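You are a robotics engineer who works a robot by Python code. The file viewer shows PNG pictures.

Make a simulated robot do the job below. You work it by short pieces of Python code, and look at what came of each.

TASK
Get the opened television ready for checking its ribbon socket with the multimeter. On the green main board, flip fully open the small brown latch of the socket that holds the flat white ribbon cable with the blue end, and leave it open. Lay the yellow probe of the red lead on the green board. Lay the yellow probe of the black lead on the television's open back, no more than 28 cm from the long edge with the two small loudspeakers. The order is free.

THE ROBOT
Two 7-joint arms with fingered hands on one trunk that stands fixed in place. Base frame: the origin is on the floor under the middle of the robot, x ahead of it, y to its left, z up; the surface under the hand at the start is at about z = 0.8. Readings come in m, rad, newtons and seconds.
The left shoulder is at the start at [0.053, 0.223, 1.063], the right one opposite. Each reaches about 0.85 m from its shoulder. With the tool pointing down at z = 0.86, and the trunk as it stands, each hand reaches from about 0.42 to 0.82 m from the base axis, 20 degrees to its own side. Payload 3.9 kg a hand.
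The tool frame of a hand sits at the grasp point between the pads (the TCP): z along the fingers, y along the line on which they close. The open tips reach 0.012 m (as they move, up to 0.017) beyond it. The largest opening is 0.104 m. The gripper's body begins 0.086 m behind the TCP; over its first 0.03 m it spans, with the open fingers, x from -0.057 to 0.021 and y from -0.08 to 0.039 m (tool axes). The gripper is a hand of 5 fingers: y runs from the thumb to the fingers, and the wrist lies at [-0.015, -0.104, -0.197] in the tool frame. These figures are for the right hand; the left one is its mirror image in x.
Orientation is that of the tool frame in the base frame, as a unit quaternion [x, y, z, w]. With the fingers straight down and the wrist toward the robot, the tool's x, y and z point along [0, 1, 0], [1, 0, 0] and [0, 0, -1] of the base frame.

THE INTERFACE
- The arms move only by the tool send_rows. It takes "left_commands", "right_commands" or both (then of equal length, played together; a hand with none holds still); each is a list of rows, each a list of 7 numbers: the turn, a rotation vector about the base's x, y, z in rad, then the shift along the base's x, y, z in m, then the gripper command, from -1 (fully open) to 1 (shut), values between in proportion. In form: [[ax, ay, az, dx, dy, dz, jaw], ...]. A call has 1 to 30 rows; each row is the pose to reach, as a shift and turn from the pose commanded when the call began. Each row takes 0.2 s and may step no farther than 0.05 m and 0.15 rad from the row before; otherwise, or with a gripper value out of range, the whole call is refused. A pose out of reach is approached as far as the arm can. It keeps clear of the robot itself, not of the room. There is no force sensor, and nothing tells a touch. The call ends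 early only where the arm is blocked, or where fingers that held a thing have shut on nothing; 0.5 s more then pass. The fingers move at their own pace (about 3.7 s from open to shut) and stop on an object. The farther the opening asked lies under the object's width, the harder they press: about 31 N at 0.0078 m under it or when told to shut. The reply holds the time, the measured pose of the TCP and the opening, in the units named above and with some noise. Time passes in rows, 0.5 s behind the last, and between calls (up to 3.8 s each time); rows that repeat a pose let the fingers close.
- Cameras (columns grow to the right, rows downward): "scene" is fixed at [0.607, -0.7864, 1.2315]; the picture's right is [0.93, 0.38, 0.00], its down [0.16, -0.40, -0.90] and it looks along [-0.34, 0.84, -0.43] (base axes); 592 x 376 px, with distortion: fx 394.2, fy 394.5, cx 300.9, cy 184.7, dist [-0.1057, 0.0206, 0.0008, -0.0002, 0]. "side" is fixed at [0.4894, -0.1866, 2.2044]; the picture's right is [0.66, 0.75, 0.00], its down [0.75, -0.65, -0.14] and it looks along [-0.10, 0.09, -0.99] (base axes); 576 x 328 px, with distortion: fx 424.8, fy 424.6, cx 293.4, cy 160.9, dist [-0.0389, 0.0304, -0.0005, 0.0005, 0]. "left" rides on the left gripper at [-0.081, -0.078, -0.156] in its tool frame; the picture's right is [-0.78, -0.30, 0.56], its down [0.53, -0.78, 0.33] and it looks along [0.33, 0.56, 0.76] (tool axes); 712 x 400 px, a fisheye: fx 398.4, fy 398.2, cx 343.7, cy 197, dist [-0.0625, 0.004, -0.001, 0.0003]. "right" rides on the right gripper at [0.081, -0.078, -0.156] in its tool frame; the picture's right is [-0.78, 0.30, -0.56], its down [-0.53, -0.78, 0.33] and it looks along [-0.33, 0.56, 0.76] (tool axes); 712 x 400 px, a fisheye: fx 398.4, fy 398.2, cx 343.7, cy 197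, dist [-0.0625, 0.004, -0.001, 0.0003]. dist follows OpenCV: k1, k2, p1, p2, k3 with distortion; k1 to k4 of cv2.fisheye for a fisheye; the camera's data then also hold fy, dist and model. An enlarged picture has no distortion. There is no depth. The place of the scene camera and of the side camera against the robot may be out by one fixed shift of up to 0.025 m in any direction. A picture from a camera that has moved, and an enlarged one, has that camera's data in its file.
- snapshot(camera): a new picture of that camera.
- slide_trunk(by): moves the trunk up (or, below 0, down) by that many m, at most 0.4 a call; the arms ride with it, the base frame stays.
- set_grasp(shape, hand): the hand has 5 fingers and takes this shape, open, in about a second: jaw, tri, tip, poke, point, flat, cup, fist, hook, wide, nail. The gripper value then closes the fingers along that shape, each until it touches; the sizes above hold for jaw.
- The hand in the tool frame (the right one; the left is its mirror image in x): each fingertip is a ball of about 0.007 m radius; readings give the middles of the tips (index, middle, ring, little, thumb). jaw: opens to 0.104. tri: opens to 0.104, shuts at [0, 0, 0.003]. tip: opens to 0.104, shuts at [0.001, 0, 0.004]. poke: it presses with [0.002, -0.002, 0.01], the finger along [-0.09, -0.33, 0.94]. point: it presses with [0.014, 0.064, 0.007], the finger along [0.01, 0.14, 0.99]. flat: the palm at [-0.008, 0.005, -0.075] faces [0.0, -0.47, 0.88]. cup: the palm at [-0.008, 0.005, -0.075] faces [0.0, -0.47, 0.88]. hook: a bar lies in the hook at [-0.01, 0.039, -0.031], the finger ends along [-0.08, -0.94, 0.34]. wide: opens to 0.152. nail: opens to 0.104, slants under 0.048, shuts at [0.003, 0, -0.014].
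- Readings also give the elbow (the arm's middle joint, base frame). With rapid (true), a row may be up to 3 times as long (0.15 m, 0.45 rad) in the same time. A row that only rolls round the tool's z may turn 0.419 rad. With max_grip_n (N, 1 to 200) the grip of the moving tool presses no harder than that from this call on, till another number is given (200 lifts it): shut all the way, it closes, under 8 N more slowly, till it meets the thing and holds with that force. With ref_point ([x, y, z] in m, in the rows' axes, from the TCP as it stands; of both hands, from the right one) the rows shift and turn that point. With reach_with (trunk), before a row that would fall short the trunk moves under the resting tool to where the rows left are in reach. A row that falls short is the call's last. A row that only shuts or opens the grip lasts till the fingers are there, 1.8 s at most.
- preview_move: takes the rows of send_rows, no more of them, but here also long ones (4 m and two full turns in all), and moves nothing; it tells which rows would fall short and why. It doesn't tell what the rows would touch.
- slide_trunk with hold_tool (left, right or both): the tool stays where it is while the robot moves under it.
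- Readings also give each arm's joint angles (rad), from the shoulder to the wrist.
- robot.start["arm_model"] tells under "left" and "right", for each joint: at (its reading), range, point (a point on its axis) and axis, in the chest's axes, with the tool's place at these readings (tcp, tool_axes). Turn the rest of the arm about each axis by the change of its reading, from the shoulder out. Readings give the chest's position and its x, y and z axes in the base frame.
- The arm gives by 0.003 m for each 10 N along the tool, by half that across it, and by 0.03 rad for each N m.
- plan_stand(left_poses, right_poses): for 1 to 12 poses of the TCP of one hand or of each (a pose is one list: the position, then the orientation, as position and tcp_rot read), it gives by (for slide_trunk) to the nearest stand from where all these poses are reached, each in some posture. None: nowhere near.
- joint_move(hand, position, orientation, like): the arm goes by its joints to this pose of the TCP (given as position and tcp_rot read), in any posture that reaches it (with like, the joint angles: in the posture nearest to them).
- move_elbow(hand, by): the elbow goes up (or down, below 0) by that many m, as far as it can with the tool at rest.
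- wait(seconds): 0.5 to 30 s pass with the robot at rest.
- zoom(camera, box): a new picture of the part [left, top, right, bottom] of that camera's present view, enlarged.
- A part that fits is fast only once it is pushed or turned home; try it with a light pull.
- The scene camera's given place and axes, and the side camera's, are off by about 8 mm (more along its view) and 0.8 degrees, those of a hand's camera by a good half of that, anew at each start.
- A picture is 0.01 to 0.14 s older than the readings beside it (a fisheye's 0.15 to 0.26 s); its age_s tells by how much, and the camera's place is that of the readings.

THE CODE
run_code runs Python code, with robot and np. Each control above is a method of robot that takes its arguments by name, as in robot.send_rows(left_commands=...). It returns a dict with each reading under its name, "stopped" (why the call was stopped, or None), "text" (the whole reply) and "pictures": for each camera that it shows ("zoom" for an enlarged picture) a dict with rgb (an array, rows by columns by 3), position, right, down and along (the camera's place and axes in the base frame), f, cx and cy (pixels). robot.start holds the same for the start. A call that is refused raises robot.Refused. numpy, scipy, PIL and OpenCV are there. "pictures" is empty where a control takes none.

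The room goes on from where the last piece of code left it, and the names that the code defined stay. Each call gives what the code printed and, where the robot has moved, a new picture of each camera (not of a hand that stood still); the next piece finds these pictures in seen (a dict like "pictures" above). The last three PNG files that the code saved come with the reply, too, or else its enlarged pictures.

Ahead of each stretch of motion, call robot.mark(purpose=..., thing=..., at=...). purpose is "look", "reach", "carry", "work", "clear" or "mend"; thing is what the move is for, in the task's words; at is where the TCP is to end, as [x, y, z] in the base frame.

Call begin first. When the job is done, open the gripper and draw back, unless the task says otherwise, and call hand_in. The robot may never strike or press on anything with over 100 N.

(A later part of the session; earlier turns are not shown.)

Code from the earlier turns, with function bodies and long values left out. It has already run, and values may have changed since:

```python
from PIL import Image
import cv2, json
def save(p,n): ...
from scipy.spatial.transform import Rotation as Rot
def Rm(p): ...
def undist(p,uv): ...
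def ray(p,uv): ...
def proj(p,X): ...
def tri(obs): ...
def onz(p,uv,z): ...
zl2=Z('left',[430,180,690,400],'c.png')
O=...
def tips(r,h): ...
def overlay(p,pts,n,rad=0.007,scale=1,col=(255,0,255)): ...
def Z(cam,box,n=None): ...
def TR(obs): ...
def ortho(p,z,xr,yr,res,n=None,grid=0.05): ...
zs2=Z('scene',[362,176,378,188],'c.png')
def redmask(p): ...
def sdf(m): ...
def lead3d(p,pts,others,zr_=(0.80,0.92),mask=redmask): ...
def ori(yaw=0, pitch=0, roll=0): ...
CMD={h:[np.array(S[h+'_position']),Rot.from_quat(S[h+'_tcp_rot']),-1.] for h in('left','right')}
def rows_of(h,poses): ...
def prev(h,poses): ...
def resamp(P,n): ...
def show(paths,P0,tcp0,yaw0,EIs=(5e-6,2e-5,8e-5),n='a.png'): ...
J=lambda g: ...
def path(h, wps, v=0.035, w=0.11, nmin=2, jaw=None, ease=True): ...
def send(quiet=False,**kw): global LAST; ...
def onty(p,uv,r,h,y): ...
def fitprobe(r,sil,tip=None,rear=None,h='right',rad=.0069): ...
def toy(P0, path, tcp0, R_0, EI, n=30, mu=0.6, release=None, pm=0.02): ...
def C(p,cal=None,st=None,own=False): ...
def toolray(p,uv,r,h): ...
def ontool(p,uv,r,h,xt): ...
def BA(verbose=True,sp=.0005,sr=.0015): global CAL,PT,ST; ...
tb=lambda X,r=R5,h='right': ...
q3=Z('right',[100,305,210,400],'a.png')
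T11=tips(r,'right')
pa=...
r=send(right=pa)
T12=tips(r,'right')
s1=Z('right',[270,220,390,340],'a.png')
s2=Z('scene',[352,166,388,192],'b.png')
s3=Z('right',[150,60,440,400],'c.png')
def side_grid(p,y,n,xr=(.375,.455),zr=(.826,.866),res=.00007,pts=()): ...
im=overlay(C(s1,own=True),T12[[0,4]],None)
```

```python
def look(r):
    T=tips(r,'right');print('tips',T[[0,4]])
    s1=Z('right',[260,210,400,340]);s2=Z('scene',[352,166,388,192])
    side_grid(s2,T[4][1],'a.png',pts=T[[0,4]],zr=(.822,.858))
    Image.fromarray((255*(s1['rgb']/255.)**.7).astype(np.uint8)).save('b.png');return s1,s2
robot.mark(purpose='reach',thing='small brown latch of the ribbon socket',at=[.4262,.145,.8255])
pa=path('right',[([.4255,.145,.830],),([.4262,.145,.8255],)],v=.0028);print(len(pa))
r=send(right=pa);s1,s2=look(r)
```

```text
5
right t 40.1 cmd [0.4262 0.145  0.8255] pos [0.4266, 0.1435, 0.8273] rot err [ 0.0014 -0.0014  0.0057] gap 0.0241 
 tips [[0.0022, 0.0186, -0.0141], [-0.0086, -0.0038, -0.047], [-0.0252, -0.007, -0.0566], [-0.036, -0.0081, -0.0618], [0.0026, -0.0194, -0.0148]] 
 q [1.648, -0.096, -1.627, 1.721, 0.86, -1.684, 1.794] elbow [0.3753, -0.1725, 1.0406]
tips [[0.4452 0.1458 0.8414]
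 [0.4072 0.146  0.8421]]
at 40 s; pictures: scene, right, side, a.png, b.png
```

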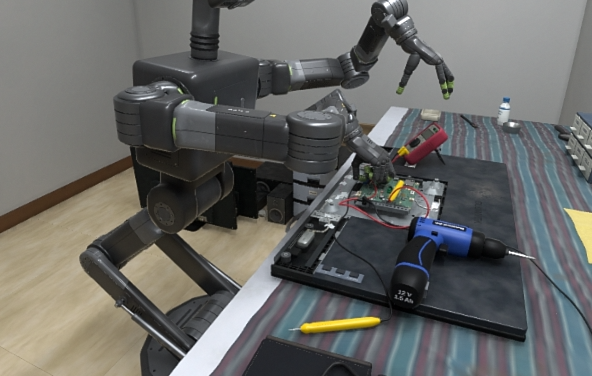

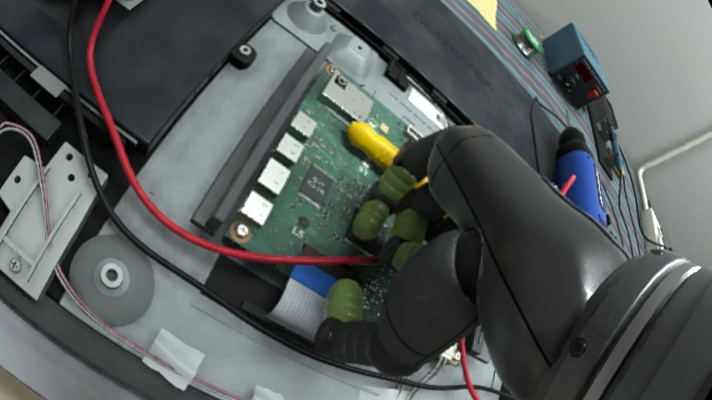

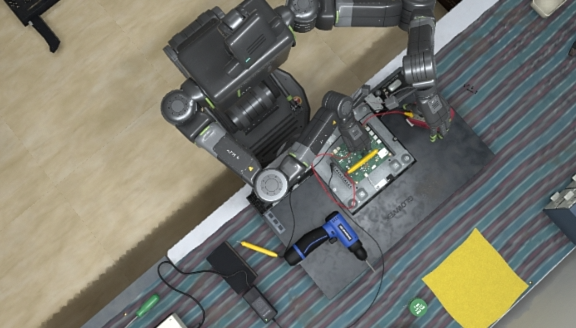

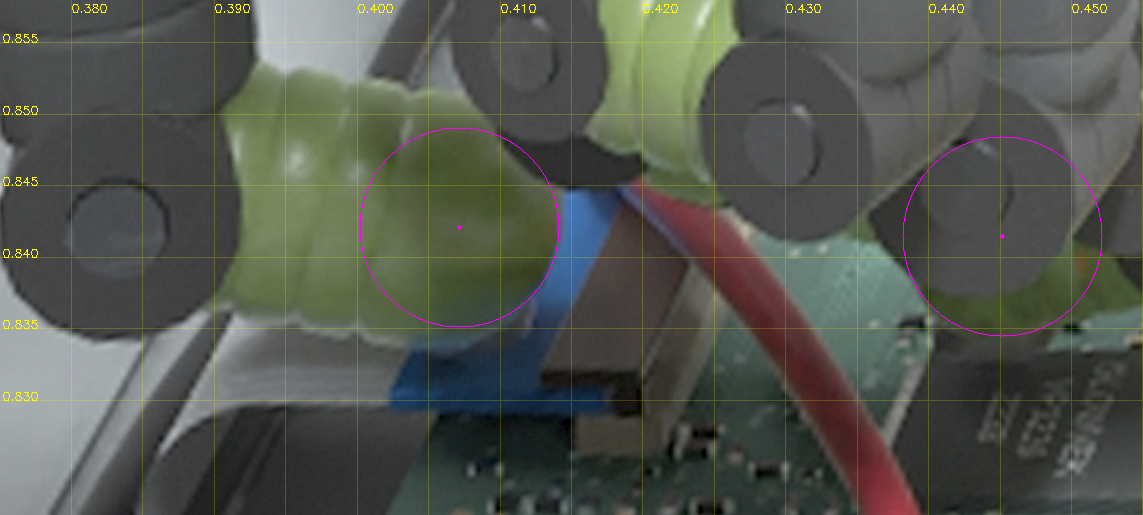

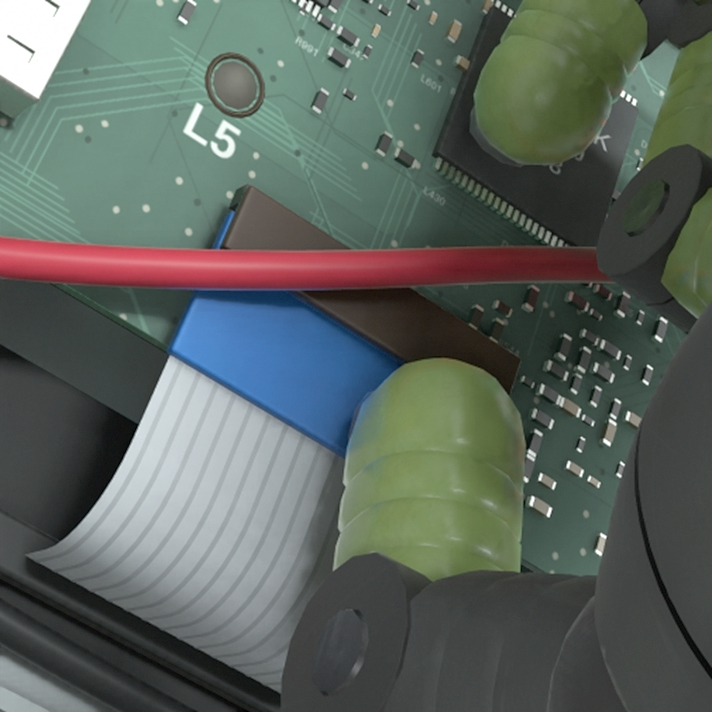

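```python
robot.mark(purpose='work',thing='small brown latch of the ribbon socket',at=[.436,.145,.831])
r0=ori(0);j=CMD['right'][2]
mk=lambda L:[(np.array([x,.145,z]),r0,j) for x,z in L]
r=send(right=mk([(.4266,.8245),(.4275,.824),(.4286,.824),(.4297,.824)]));s1,s2=look(r)
```

```text
right t 41.1 cmd [0.4297 0.145  0.824 ] pos [0.4304, 0.146, 0.8266] rot err [0.     0.     0.0057] gap 0.0245 
 tips [[0.0022, 0.0186, -0.0141], [-0.0086, -0.0038, -0.047], [-0.0252, -0.007, -0.0566], [-0.036, -0.0081, -0.0618], [0.0026, -0.0202, -0.0163]] 
 q [1.646, -0.098, -1.627, 1.71, 0.86, -1.677, 1.784] elbow [0.3753, -0.1697, 1.0393]
tips [[0.449  0.1483 0.8407]
 [0.4102 0.1485 0.8429]]
at 41 s; pictures: scene, side, a.png, b.png
```

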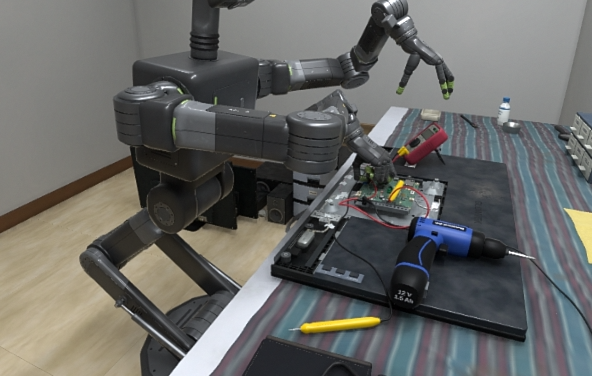

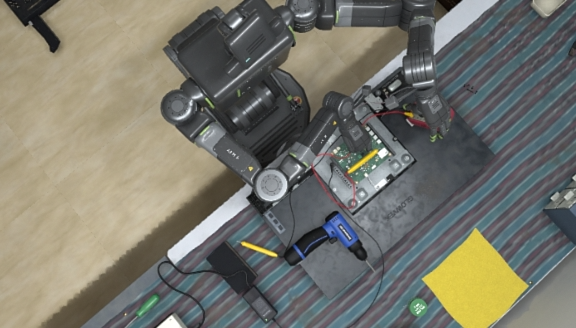

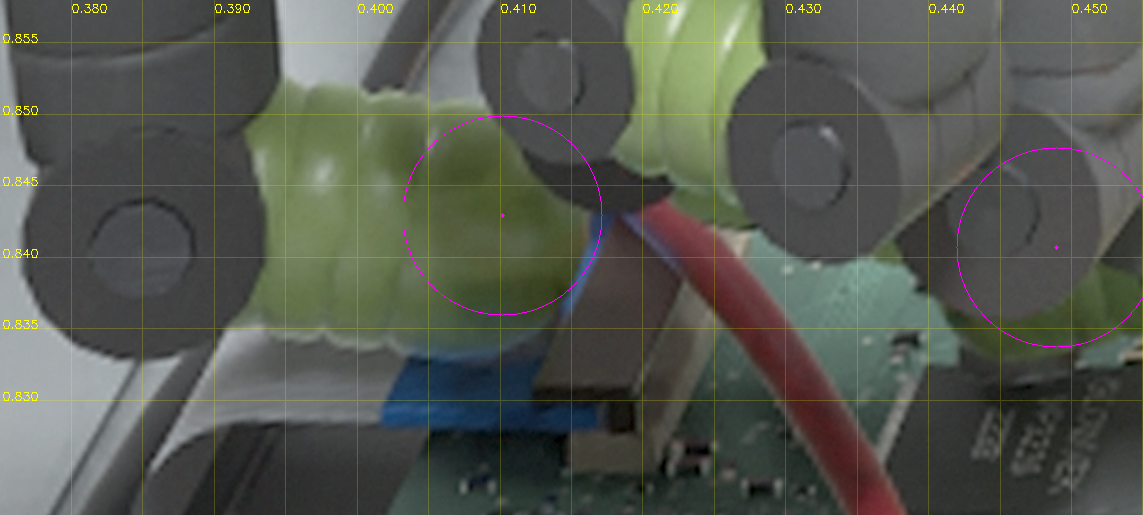

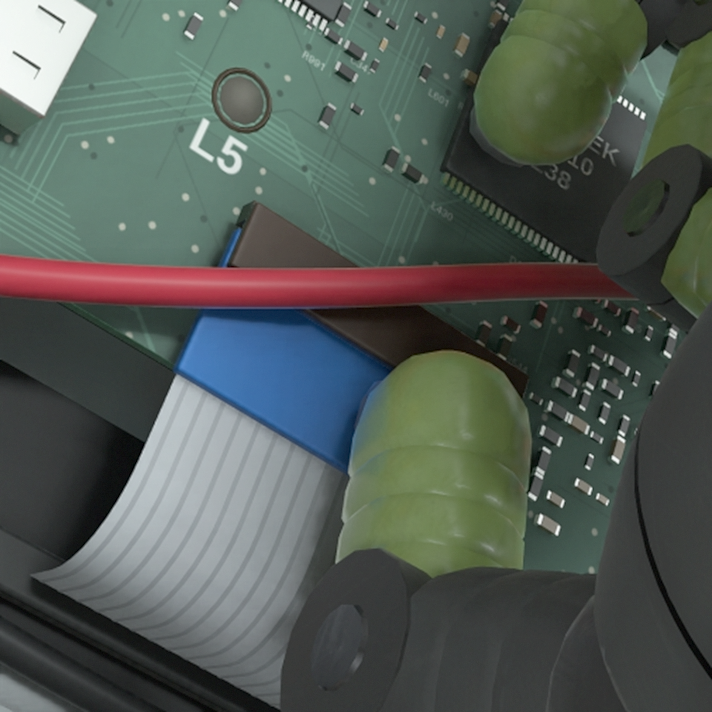

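```python
r=send(right=mk([(.4307,.8242),(.4317,.8245),(.4321,.8255),(.4324,.8267),(.4327,.828),(.433,.829)]));s1,s2=look(r)
```

```text
right t 42.7 cmd [0.433 0.145 0.829] pos [0.4309, 0.1427, 0.8277] rot err [-0.0014  0.0014  0.0057] gap 0.0246 
 tips [[0.0022, 0.0186, -0.0141], [-0.0086, -0.0038, -0.047], [-0.0252, -0.007, -0.0566], [-0.036, -0.0081, -0.0618], [0.0035, -0.022, -0.0145]] 
 q [1.649, -0.093, -1.621, 1.707, 0.862, -1.677, 1.775] elbow [0.3756, -0.1737, 1.0376]
tips [[0.4495 0.145  0.8418]
 [0.4089 0.1461 0.8422]]
at 43 s; pictures: scene, right, side, a.png, b.png
```

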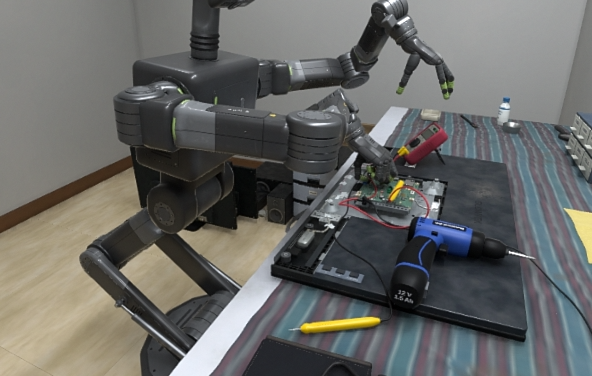

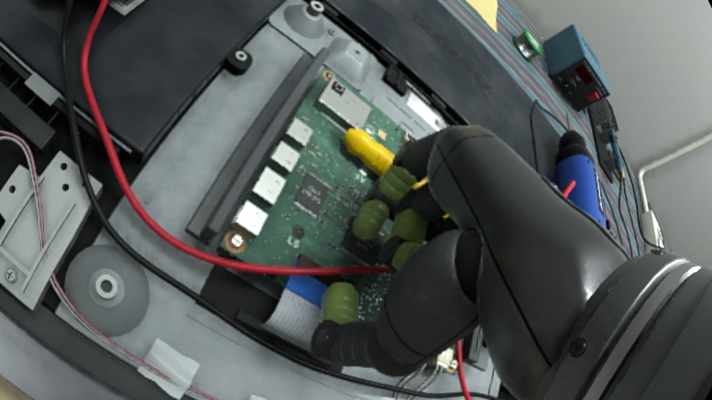

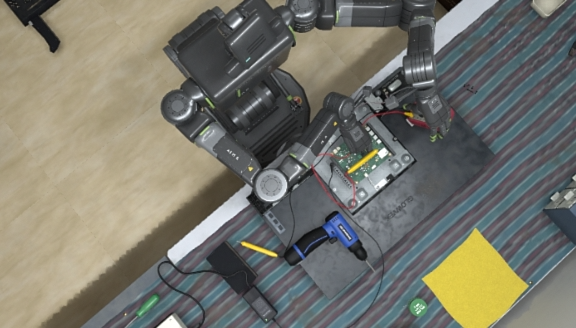

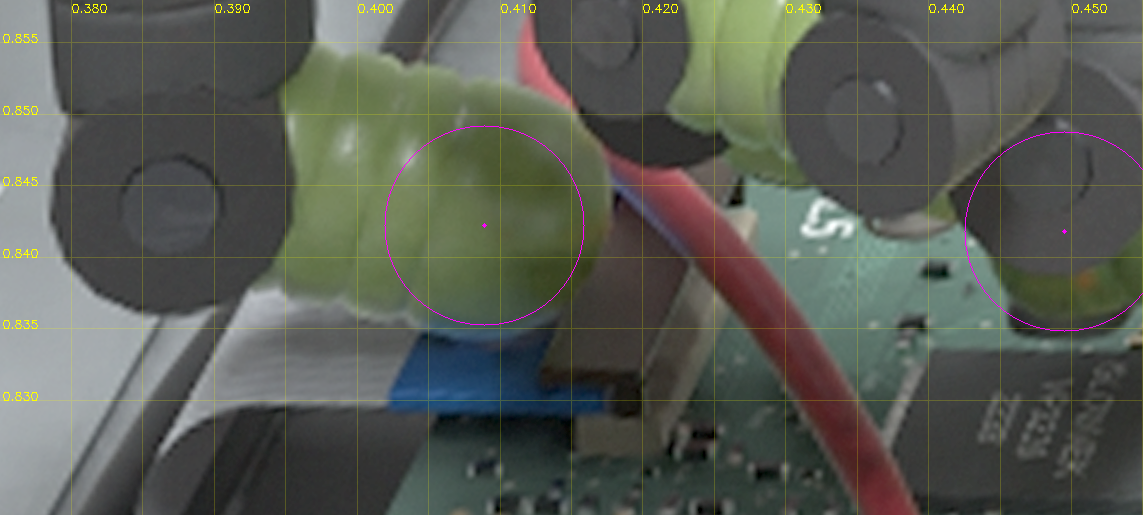

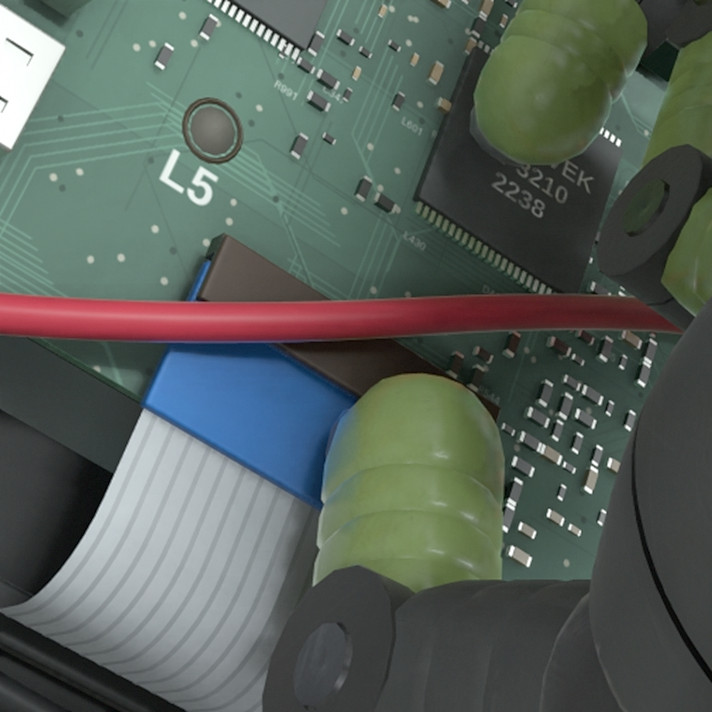

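```python
r=send(right=mk([(.4331,.830),(.4333,.831),(.4336,.832)]));s1,s2=look(r)
```

```text
right t 43.9 cmd [0.4336 0.145  0.832 ] pos [0.4324, 0.1432, 0.8333] rot err [-0.0014  0.0042 -0.0014] gap 0.0236 
 tips [[0.0022, 0.0186, -0.0141], [-0.0086, -0.0038, -0.047], [-0.0252, -0.007, -0.0566], [-0.036, -0.0081, -0.0618], [0.0021, -0.0177, -0.0178]] 
 q [1.653, -0.094, -1.614, 1.703, 0.869, -1.686, 1.773] elbow [0.3779, -0.1722, 1.0411]
tips [[0.4511 0.1454 0.8473]
 [0.4148 0.1454 0.8512]]
at 44 s; pictures: scene, right, side, a.png, b.png
```

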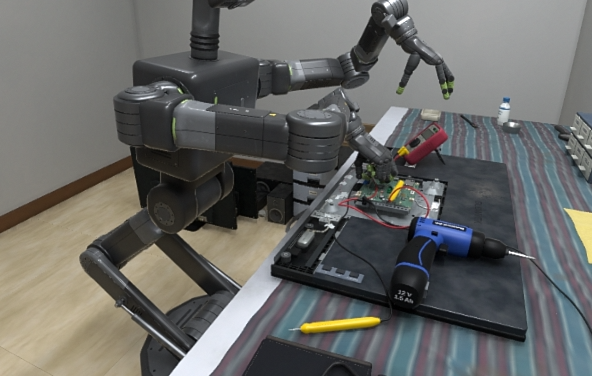

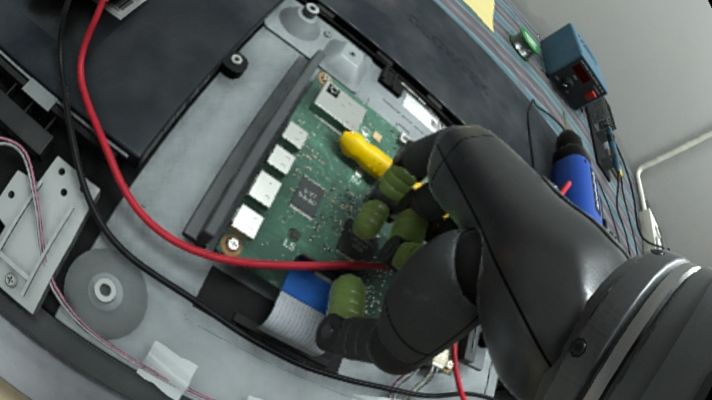

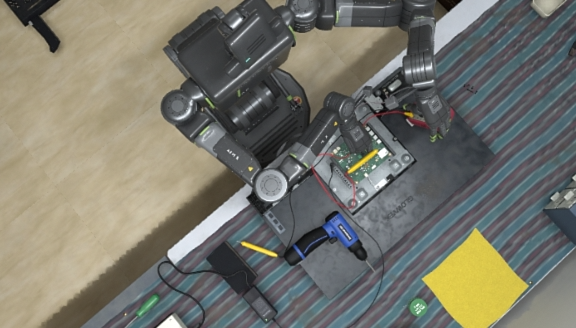

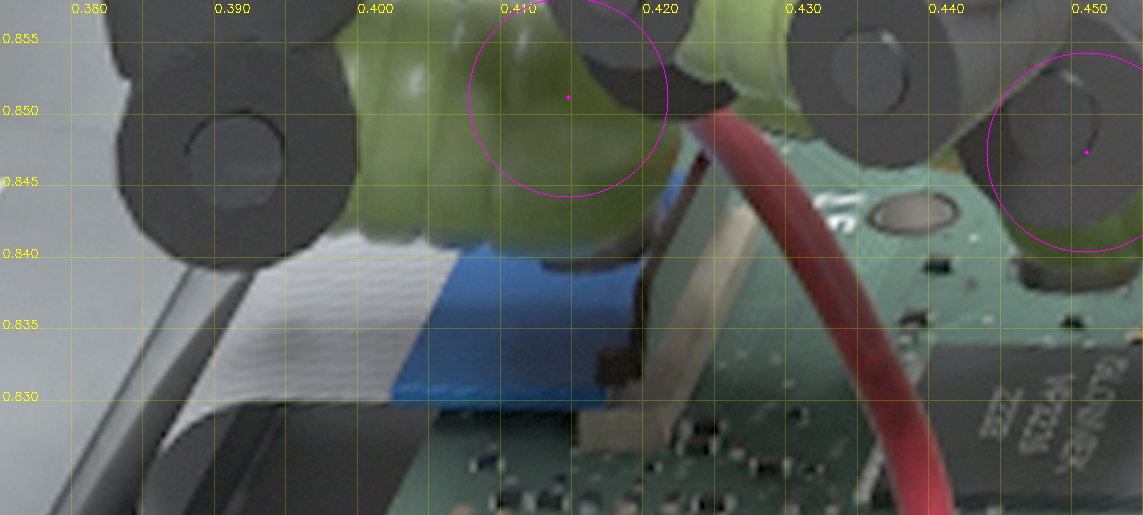

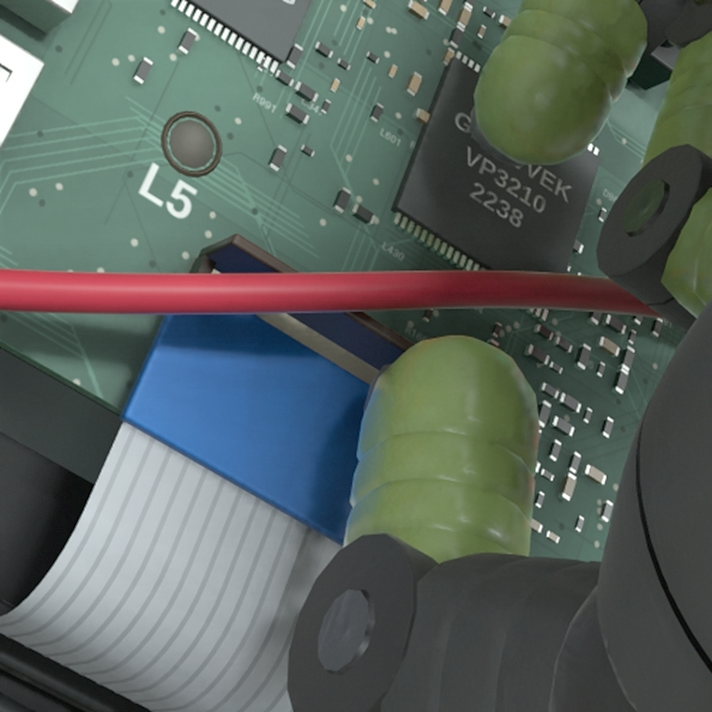

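```python
def latchview(n,k=6):
    ps=[Z('scene',[363,175,379,187]) for _ in range(k)];p=dict(ps[0]);p['rgb']=np.mean([q['rgb'] for q in ps],axis=0)
    side_grid(p,.1367,n,xr=(.405,.432),zr=(.827,.848),res=.00003);return p
lv1=latchview('a.png');side_grid(zs2,.1367,'b.png',xr=(.405,.432),zr=(.827,.848),res=.00003)
g=Z('right',[275,240,345,300]);Image.fromarray((255*(g['rgb']/255.)**.6).astype(np.uint8)).save('c.png')
```

```text
at 44 s; pictures: a.png, b.png, c.png
```

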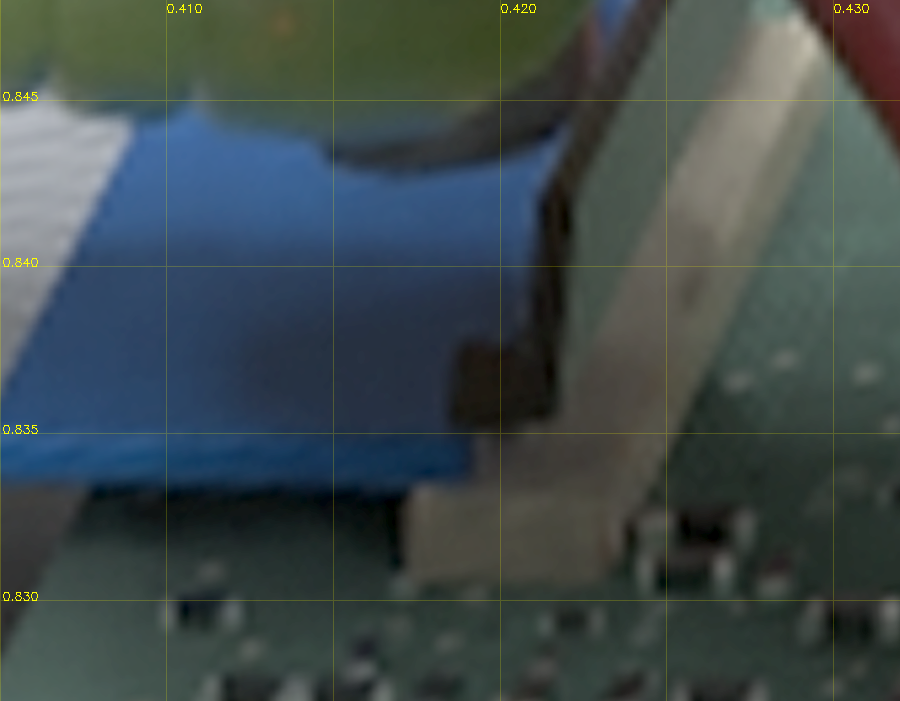

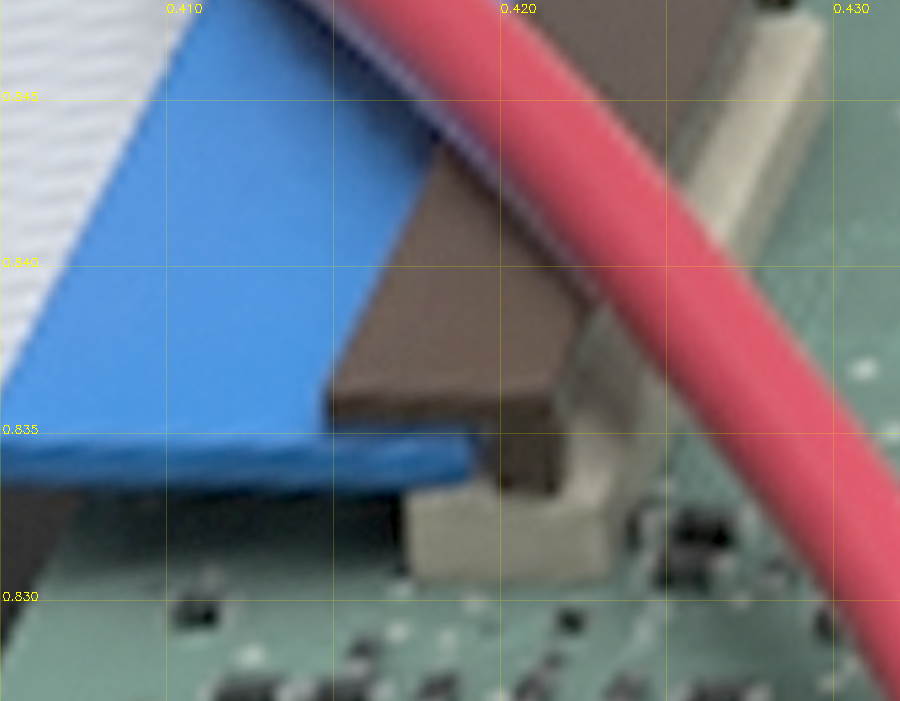

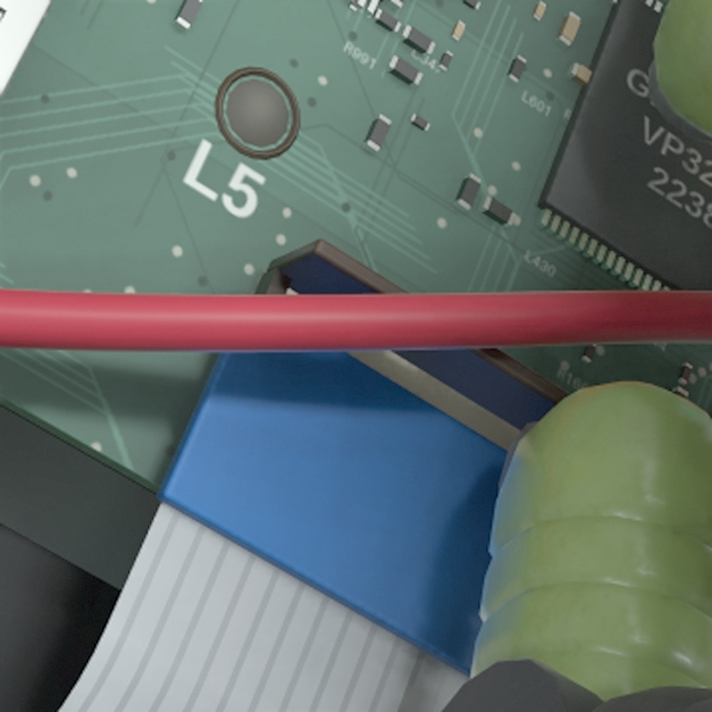

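```python
r=send(right=mk([(.4339,.831),(.4346,.8302),(.4356,.830)]));s1,s2=look(r);lv2=latchview('c.png')
```

```text
right t 45.0 cmd [0.4356 0.145  0.83  ] pos [0.4357, 0.1441, 0.8305] rot err [ 0.      0.0028 -0.0014] gap 0.0242 
 tips [[0.0022, 0.0186, -0.0141], [-0.0086, -0.0038, -0.047], [-0.0252, -0.007, -0.0566], [-0.036, -0.0081, -0.0618], [0.003, -0.0201, -0.0142]] 
 q [1.651, -0.094, -1.614, 1.695, 0.867, -1.677, 1.766] elbow [0.3741, -0.1726, 1.0398]
tips [[0.4543 0.1463 0.8445]
 [0.4156 0.1471 0.8448]]
at 45 s; pictures: scene, side, a.png, b.png, c.png
```

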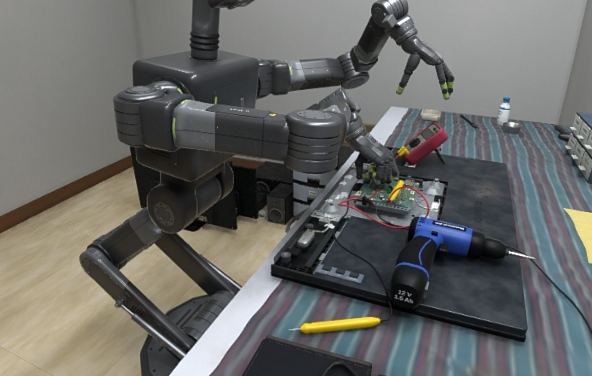

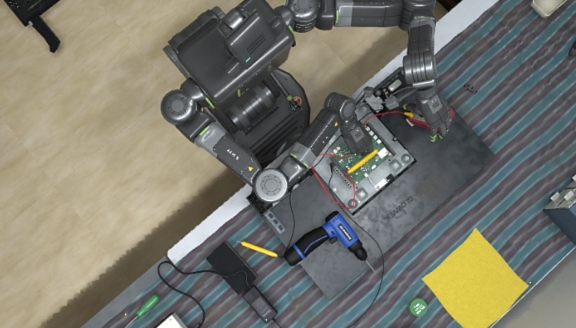

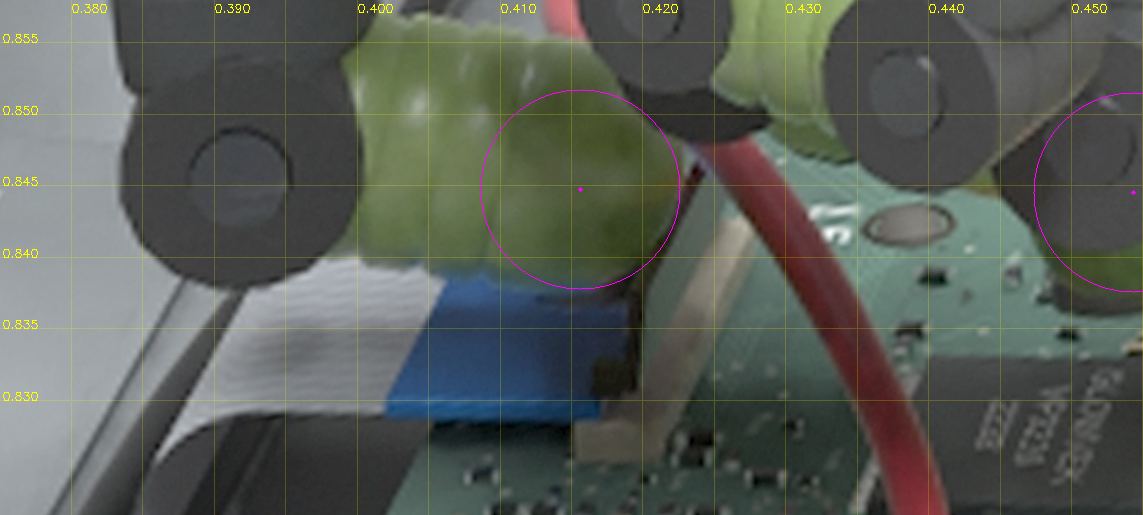

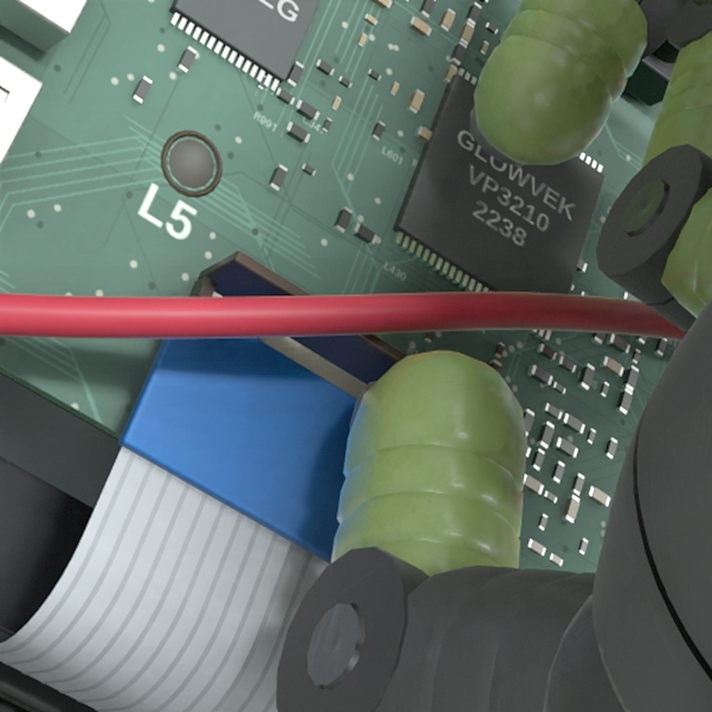

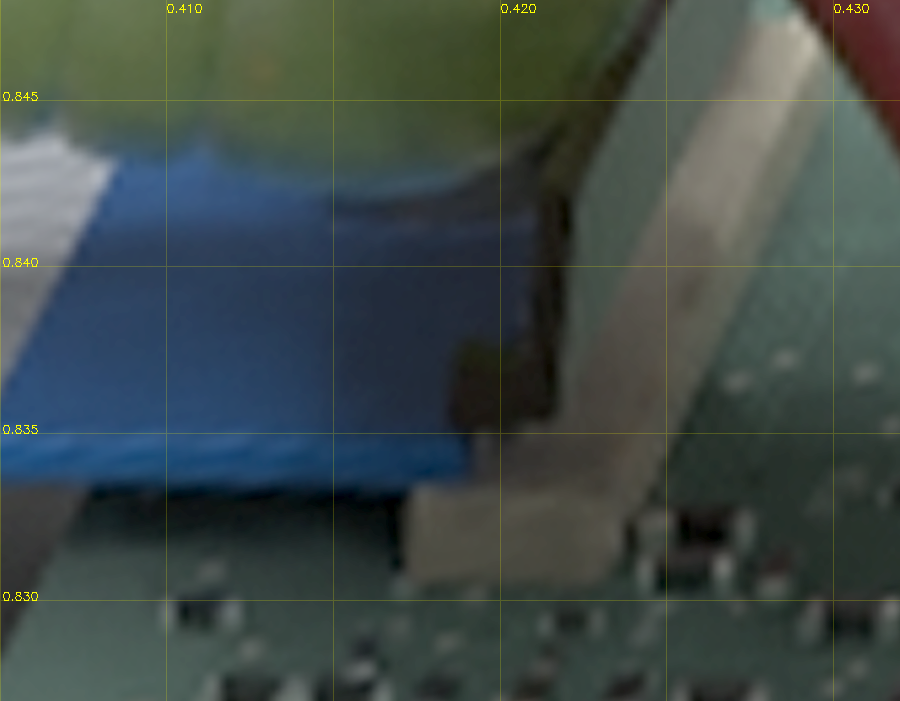

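```python
robot.mark(purpose='clear',thing='small brown latch of the ribbon socket',at=[.43,.143,.865])
pa=mk([(.4335,.8308),(.4315,.833),(.4305,.839),(.430,.850),(.430,.865)])
r=send(right=pa,quiet=True)
ub=(PT['btip']-PT['bend']);ub[2]=0;ub/=np.linalg.norm(ub);yawb=np.degrees(np.arctan2(ub[1],ub[0]))%360-90
Gb=PT['bend']+ub*(.066-.0025);print(Gb,yawb)
robot.mark(purpose='reach',thing='yellow probe of the black lead',at=[Gb[0],Gb[1],.7945])
pa=path('right',[([.435,.08,.90],ori(12)),([.47,-.26,.895],ori(100)),([Gb[0],Gb[1],.86],ori(yawb)),([Gb[0],Gb[1],.83],ori(yawb))],v=.03,w=.12,jaw=J(.028));print(len(pa));pv=prev('right',pa)
if 'every row is in reach' in pv['text']:
    r=send(right=pa);R13=r;T13=tips(r,'right')
    u1=Z('right',[150,130,440,400],'a.png');u1['stop']='r13';u2=Z('scene',[280,260,420,360],'b.png');u3=Z('left',[600,310,660,370],'c.png')
```

```text
[ 0.4901 -0.3325  0.8092] 119.5270555741217
22
every row is in reach
right fingertips at the last pose, as now bent (base frame): [[0.479, -0.318, 0.844], [0.499, -0.333, 0.877], [0.515, -0.327, 0.886], [0.525, -0.322, 0.892], [0.497, -0.352, 0.844]]
right t 51.8 cmd [ 0.4901 -0.3325  0.83  ] pos [0.4913, -0.3347, 0.8295] rot err [-0.0019 -0.0005  0.0023] gap 0.0283 
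 tips [[0.0023, 0.0214, -0.0141], [-0.0086, -0.0038, -0.047], [-0.0252, -0.007, -0.0566], [-0.036, -0.0081, -0.0618], [0.0026, -0.0223, -0.0149]] 
 q [1.497, 0.946, -1.309, 1.229, 2.053, -1.745, -1.756] elbow [0.2568, -0.4775, 1.0255]
at 52 s; pictures: scene, right, side, a.png, b.png, c.png
```

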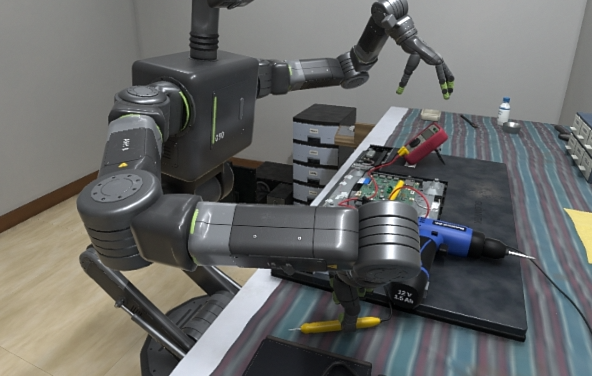

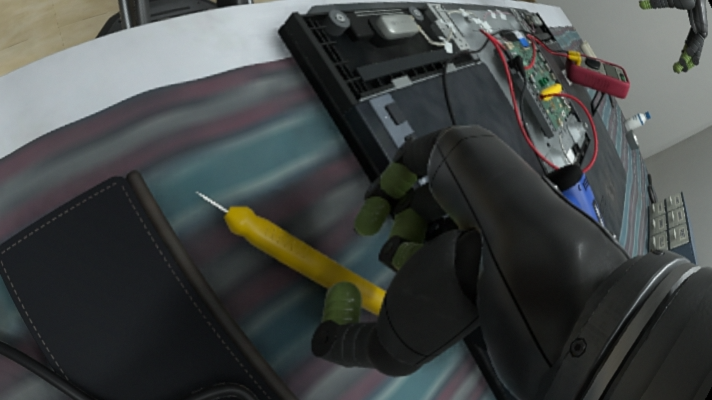

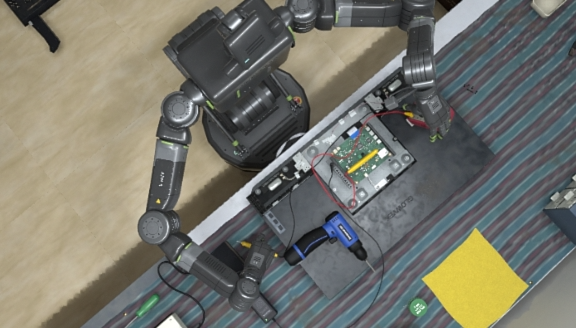

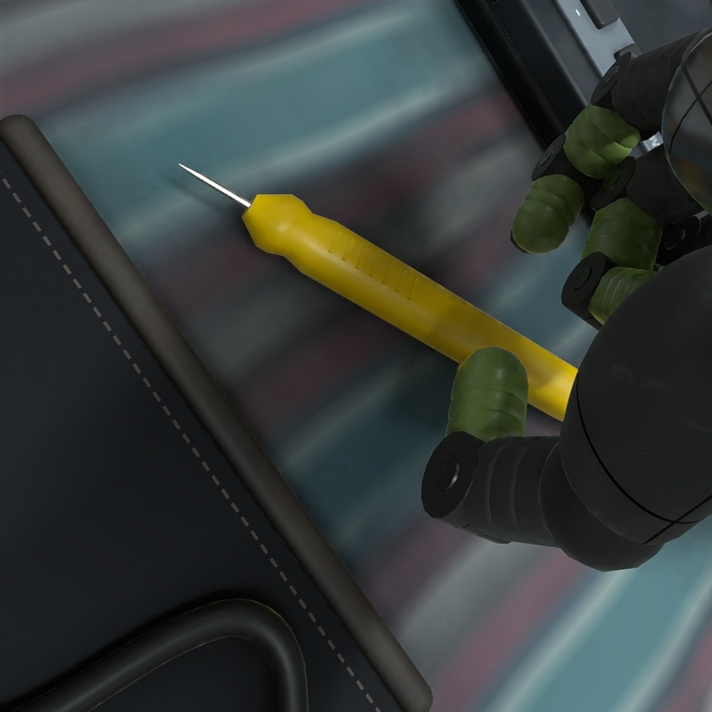

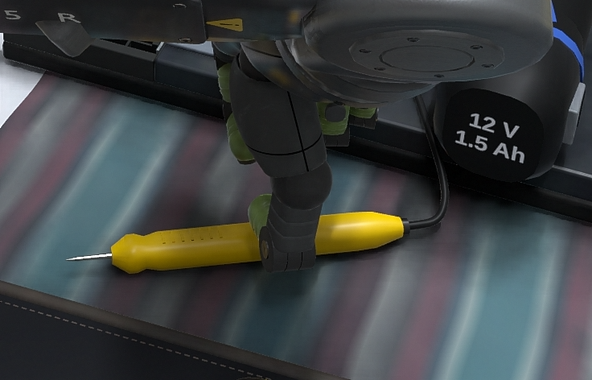

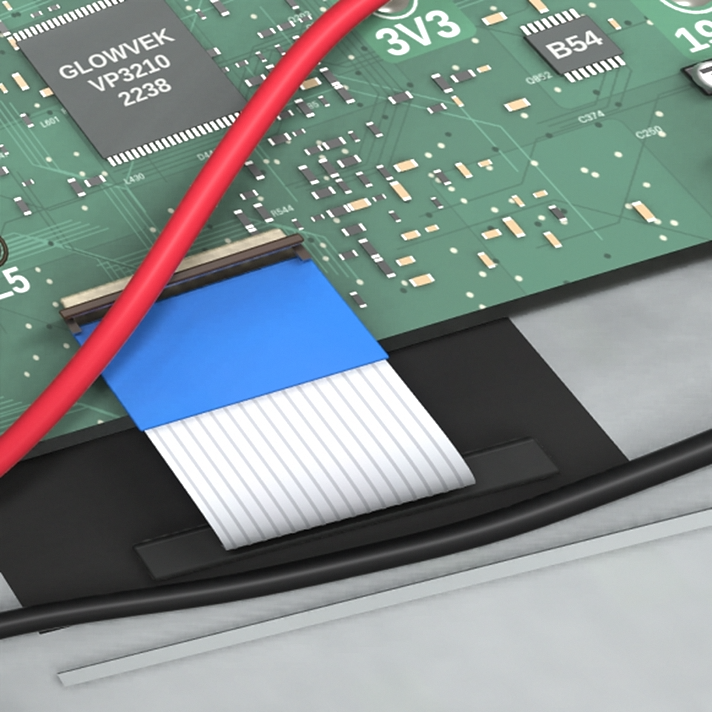

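```python
Rr=Rot.from_quat(R13['right_tcp_rot']);tt=lambda X:Rr.inv().apply(X-R13['right_position'])
for uv in((179,163),(249,206),(420,303),(565,392)):
    X=onz(C(u1),uv,.809);print(uv,X,tt(X))
for uv in((66,260),(406,226)):
    X=onz(C(u2),uv,.809);print('scene',X,tt(X))
print('case',onz(C(u1),(330,550),.812),onz(C(u1),(420,680),.812),onz(C(u2),(240,362),.812),onz(C(u1),(330,550),.82),onz(C(u2),(240,362),.82))
X=ontool(u1,(449,474),R13,'right',.010);print('IP',X,tb(X+[0,-.008,0],R13),tb(X+[-.016,-.008,0],R13))
print('thumb from scene',ontool(u2,(262,212),R13,'right',.0026),proj(C(u2),T13[[0,4]]))
# front strip height
O['tapeA']=[(s3,(107,505)),(zl2,(188,594))];print(TR(O['tapeA']),TR([(s3,(136,632)),(zl2,(205,642))]),TR([(s3,(178,452)),(zl2,(181,546))]));del O['tapeA']
```

```text
(179, 163) [ 0.42   -0.3736  0.809 ] [0.0812 0.0015 0.0205]
(249, 206) [ 0.4368 -0.3643  0.809 ] [0.062  0.0013 0.0205]
(420, 303) [ 0.4811 -0.3375  0.809 ] [0.0103 0.0026 0.0205]
(565, 392) [ 0.5271 -0.3119  0.809 ] [-0.0424  0.0022  0.0205]
scene [ 0.4194 -0.3729  0.809 ] [0.0813 0.0024 0.0205]
scene [ 0.5455 -0.3015  0.809 ] [-0.0636  0.0021  0.0205]
case [ 0.5131 -0.3925  0.812 ] [ 0.5488 -0.391   0.812 ] [ 0.502  -0.3974  0.812 ] [ 0.5106 -0.3951  0.82  ] [ 0.5038 -0.4042  0.82  ]
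IP [ 0.01   -0.0461 -0.024 ] [ 0.5094 -0.3866  0.8536] [ 0.5233 -0.3787  0.8536]
thumb from scene [ 0.0026 -0.0092 -0.0063] [[247.0655 145.3844]
 [270.4317 219.3628]]
(array([0.3591, 0.2087, 0.8179]), [0.0002, 0.0002]) (array([0.3444, 0.1992, 0.8494]), [0.0067, 0.0067]) (array([0.3765, 0.201 , 0.8161]), [0.0002, 0.0002])
at 52 s; pictures: none, as the robot has not moved
```

```python
G2=Gb+[-.0014,.0025,0]
pa=path('right',[([G2[0],G2[1],.815],),([G2[0],G2[1],.7945],)],v=.007,jaw=J(.025));print(len(pa))
pe=np.array([G2[0],G2[1],.7937])
pa+=[(pe,pa[-1][1],J(.025)),(pe,pa[-1][1],1.0)]
r=send(right=pa,max_grip_n=8);R14=r;T14=tips(r,'right');print(T14[[0,4]])
o1=Z('right',[180,140,440,380],'a.png');o2=Z('scene',[280,275,400,360],'b.png');overlay(C(o2),T14[[0,4]],'b.png',scale=2)
```

```text
6
right t 55.0 cmd [ 0.4887 -0.33    0.7937] pos [0.4881, -0.3307, 0.7941] rot err [-0.0019 -0.0005  0.0023] gap 0.0077 
 tips [[0.0029, 0.0102, -0.0131], [-0.0083, -0.0036, -0.0534], [-0.0253, -0.0064, -0.0615], [-0.0352, -0.0084, -0.0665], [0.0033, -0.0139, -0.0152]] 
 q [1.428, 0.937, -1.311, 1.225, 2.028, -1.686, -1.792] elbow [0.253, -0.4751, 1.0084]
[[ 0.4805 -0.3232  0.8072]
 [ 0.4921 -0.3444  0.8093]]
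at 55 s; pictures: scene, right, side, a.png, b.png
```

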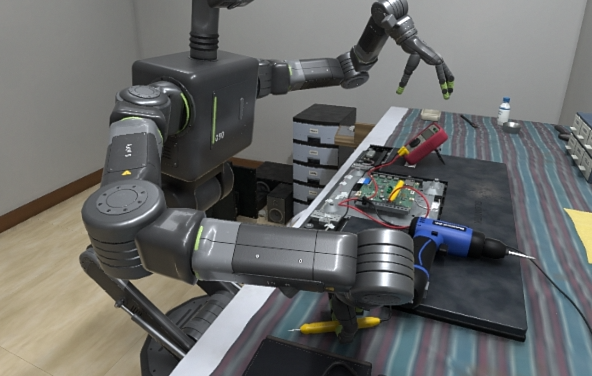

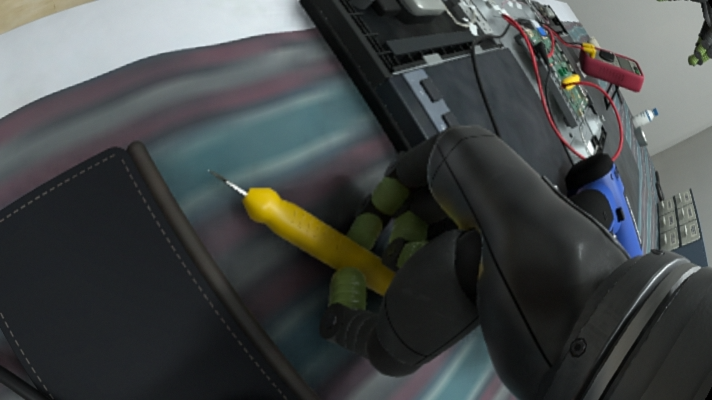

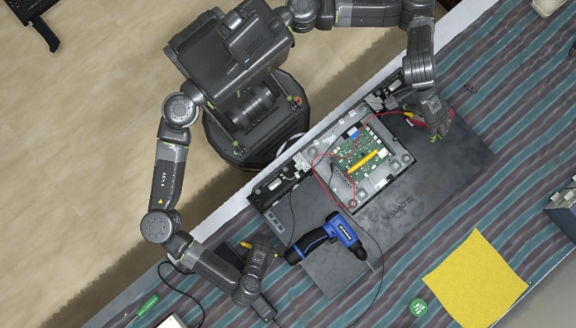

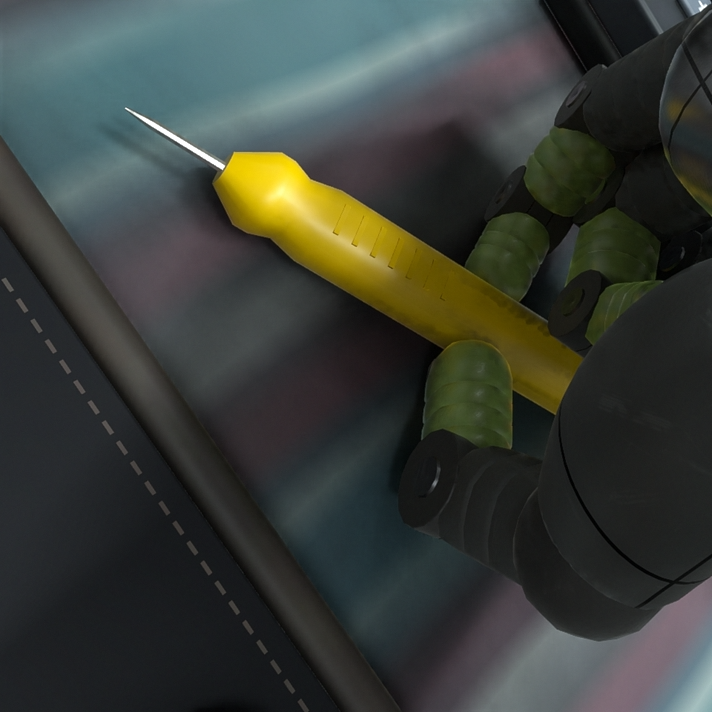

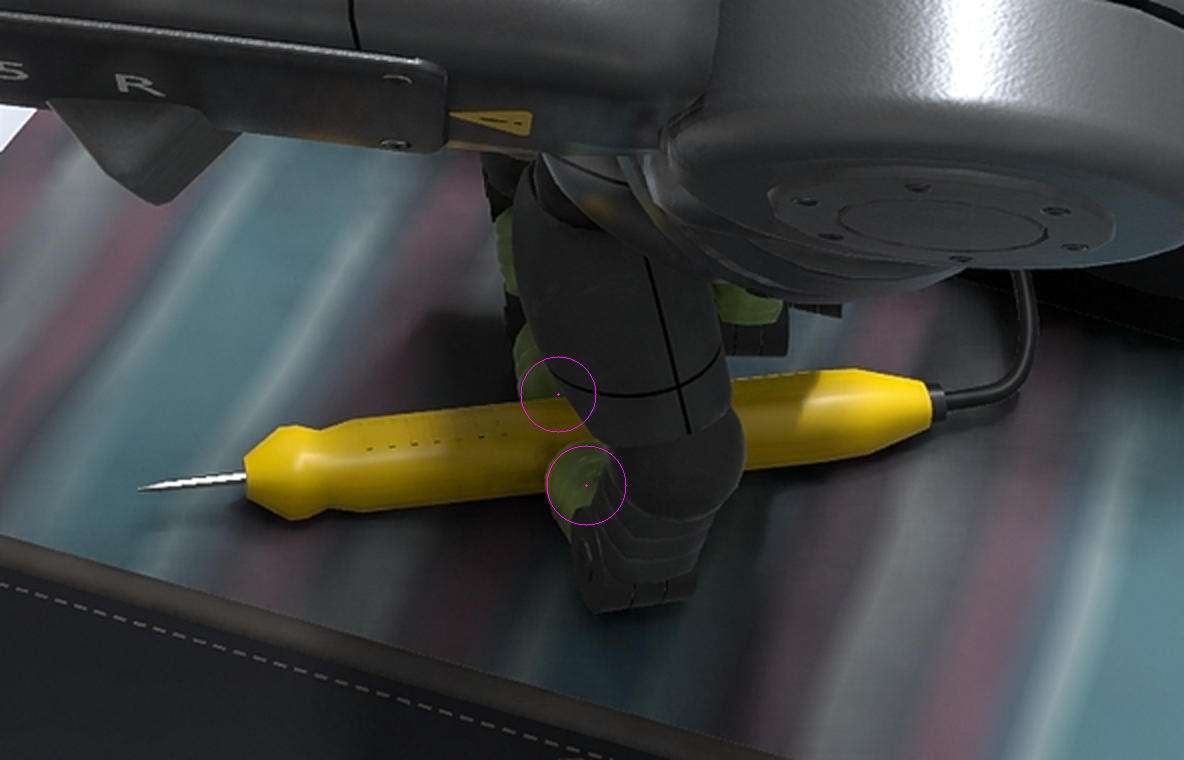

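```python
def xz(o):
    A=[];b=[]
    for p,uv in o:
        o_,d=ray(C(p),uv);n=np.array([d[2],-d[0]]);A.append(n);b.append(n@o_[[0,2]])
    return np.linalg.lstsq(np.array(A),np.array(b),rcond=None)[0]
print('plate edge',xz([(s3,(60,584)),(zl2,(250,647))]),'border edge',xz([(s3,(60,685)),(zl2,(250,674))]))
print('strip tape',TR([(s3,(472,645)),(zl2,(388,496))]))
robot.mark(purpose='carry',thing='yellow probe of the black lead',at=[.363,.11,.809])
pa=path('right',[([G2[0],G2[1],.825],),([.474,-.322,.857],ori(110))],v=.008);print(len(pa))
r=send(right=pa);R15=r;T15=tips(r,'right')
o1=Z('right',[180,140,440,380],'a.png');o2=Z('scene',[270,235,400,335],'b.png');overlay(C(o2),T15[[0,4]],'b.png',scale=2)
o3=Z('side',[295,110,410,220],'c.png')
```

```text
plate edge [0.3416 0.834 ] border edge [0.3254 0.8089]
strip tape (array([0.3698, 0.1025, 0.8113]), [0.005, 0.005])
10
right t 57.5 cmd [ 0.474 -0.322  0.857] pos [0.4737, -0.3224, 0.8597] rot err [ 0.0003 -0.002   0.0026] gap 0.0074 
 tips [[0.0029, 0.0102, -0.0131], [-0.0085, -0.0024, -0.0581], [-0.0245, -0.0036, -0.0667], [-0.0371, -0.0056, -0.0701], [0.0017, -0.0121, -0.0151]] 
 q [1.527, 1.047, -1.292, 1.407, 2.103, -1.649, -1.525] elbow [0.2322, -0.4965, 1.0326]
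at 58 s; pictures: scene, right, side, a.png, b.png, c.png
```

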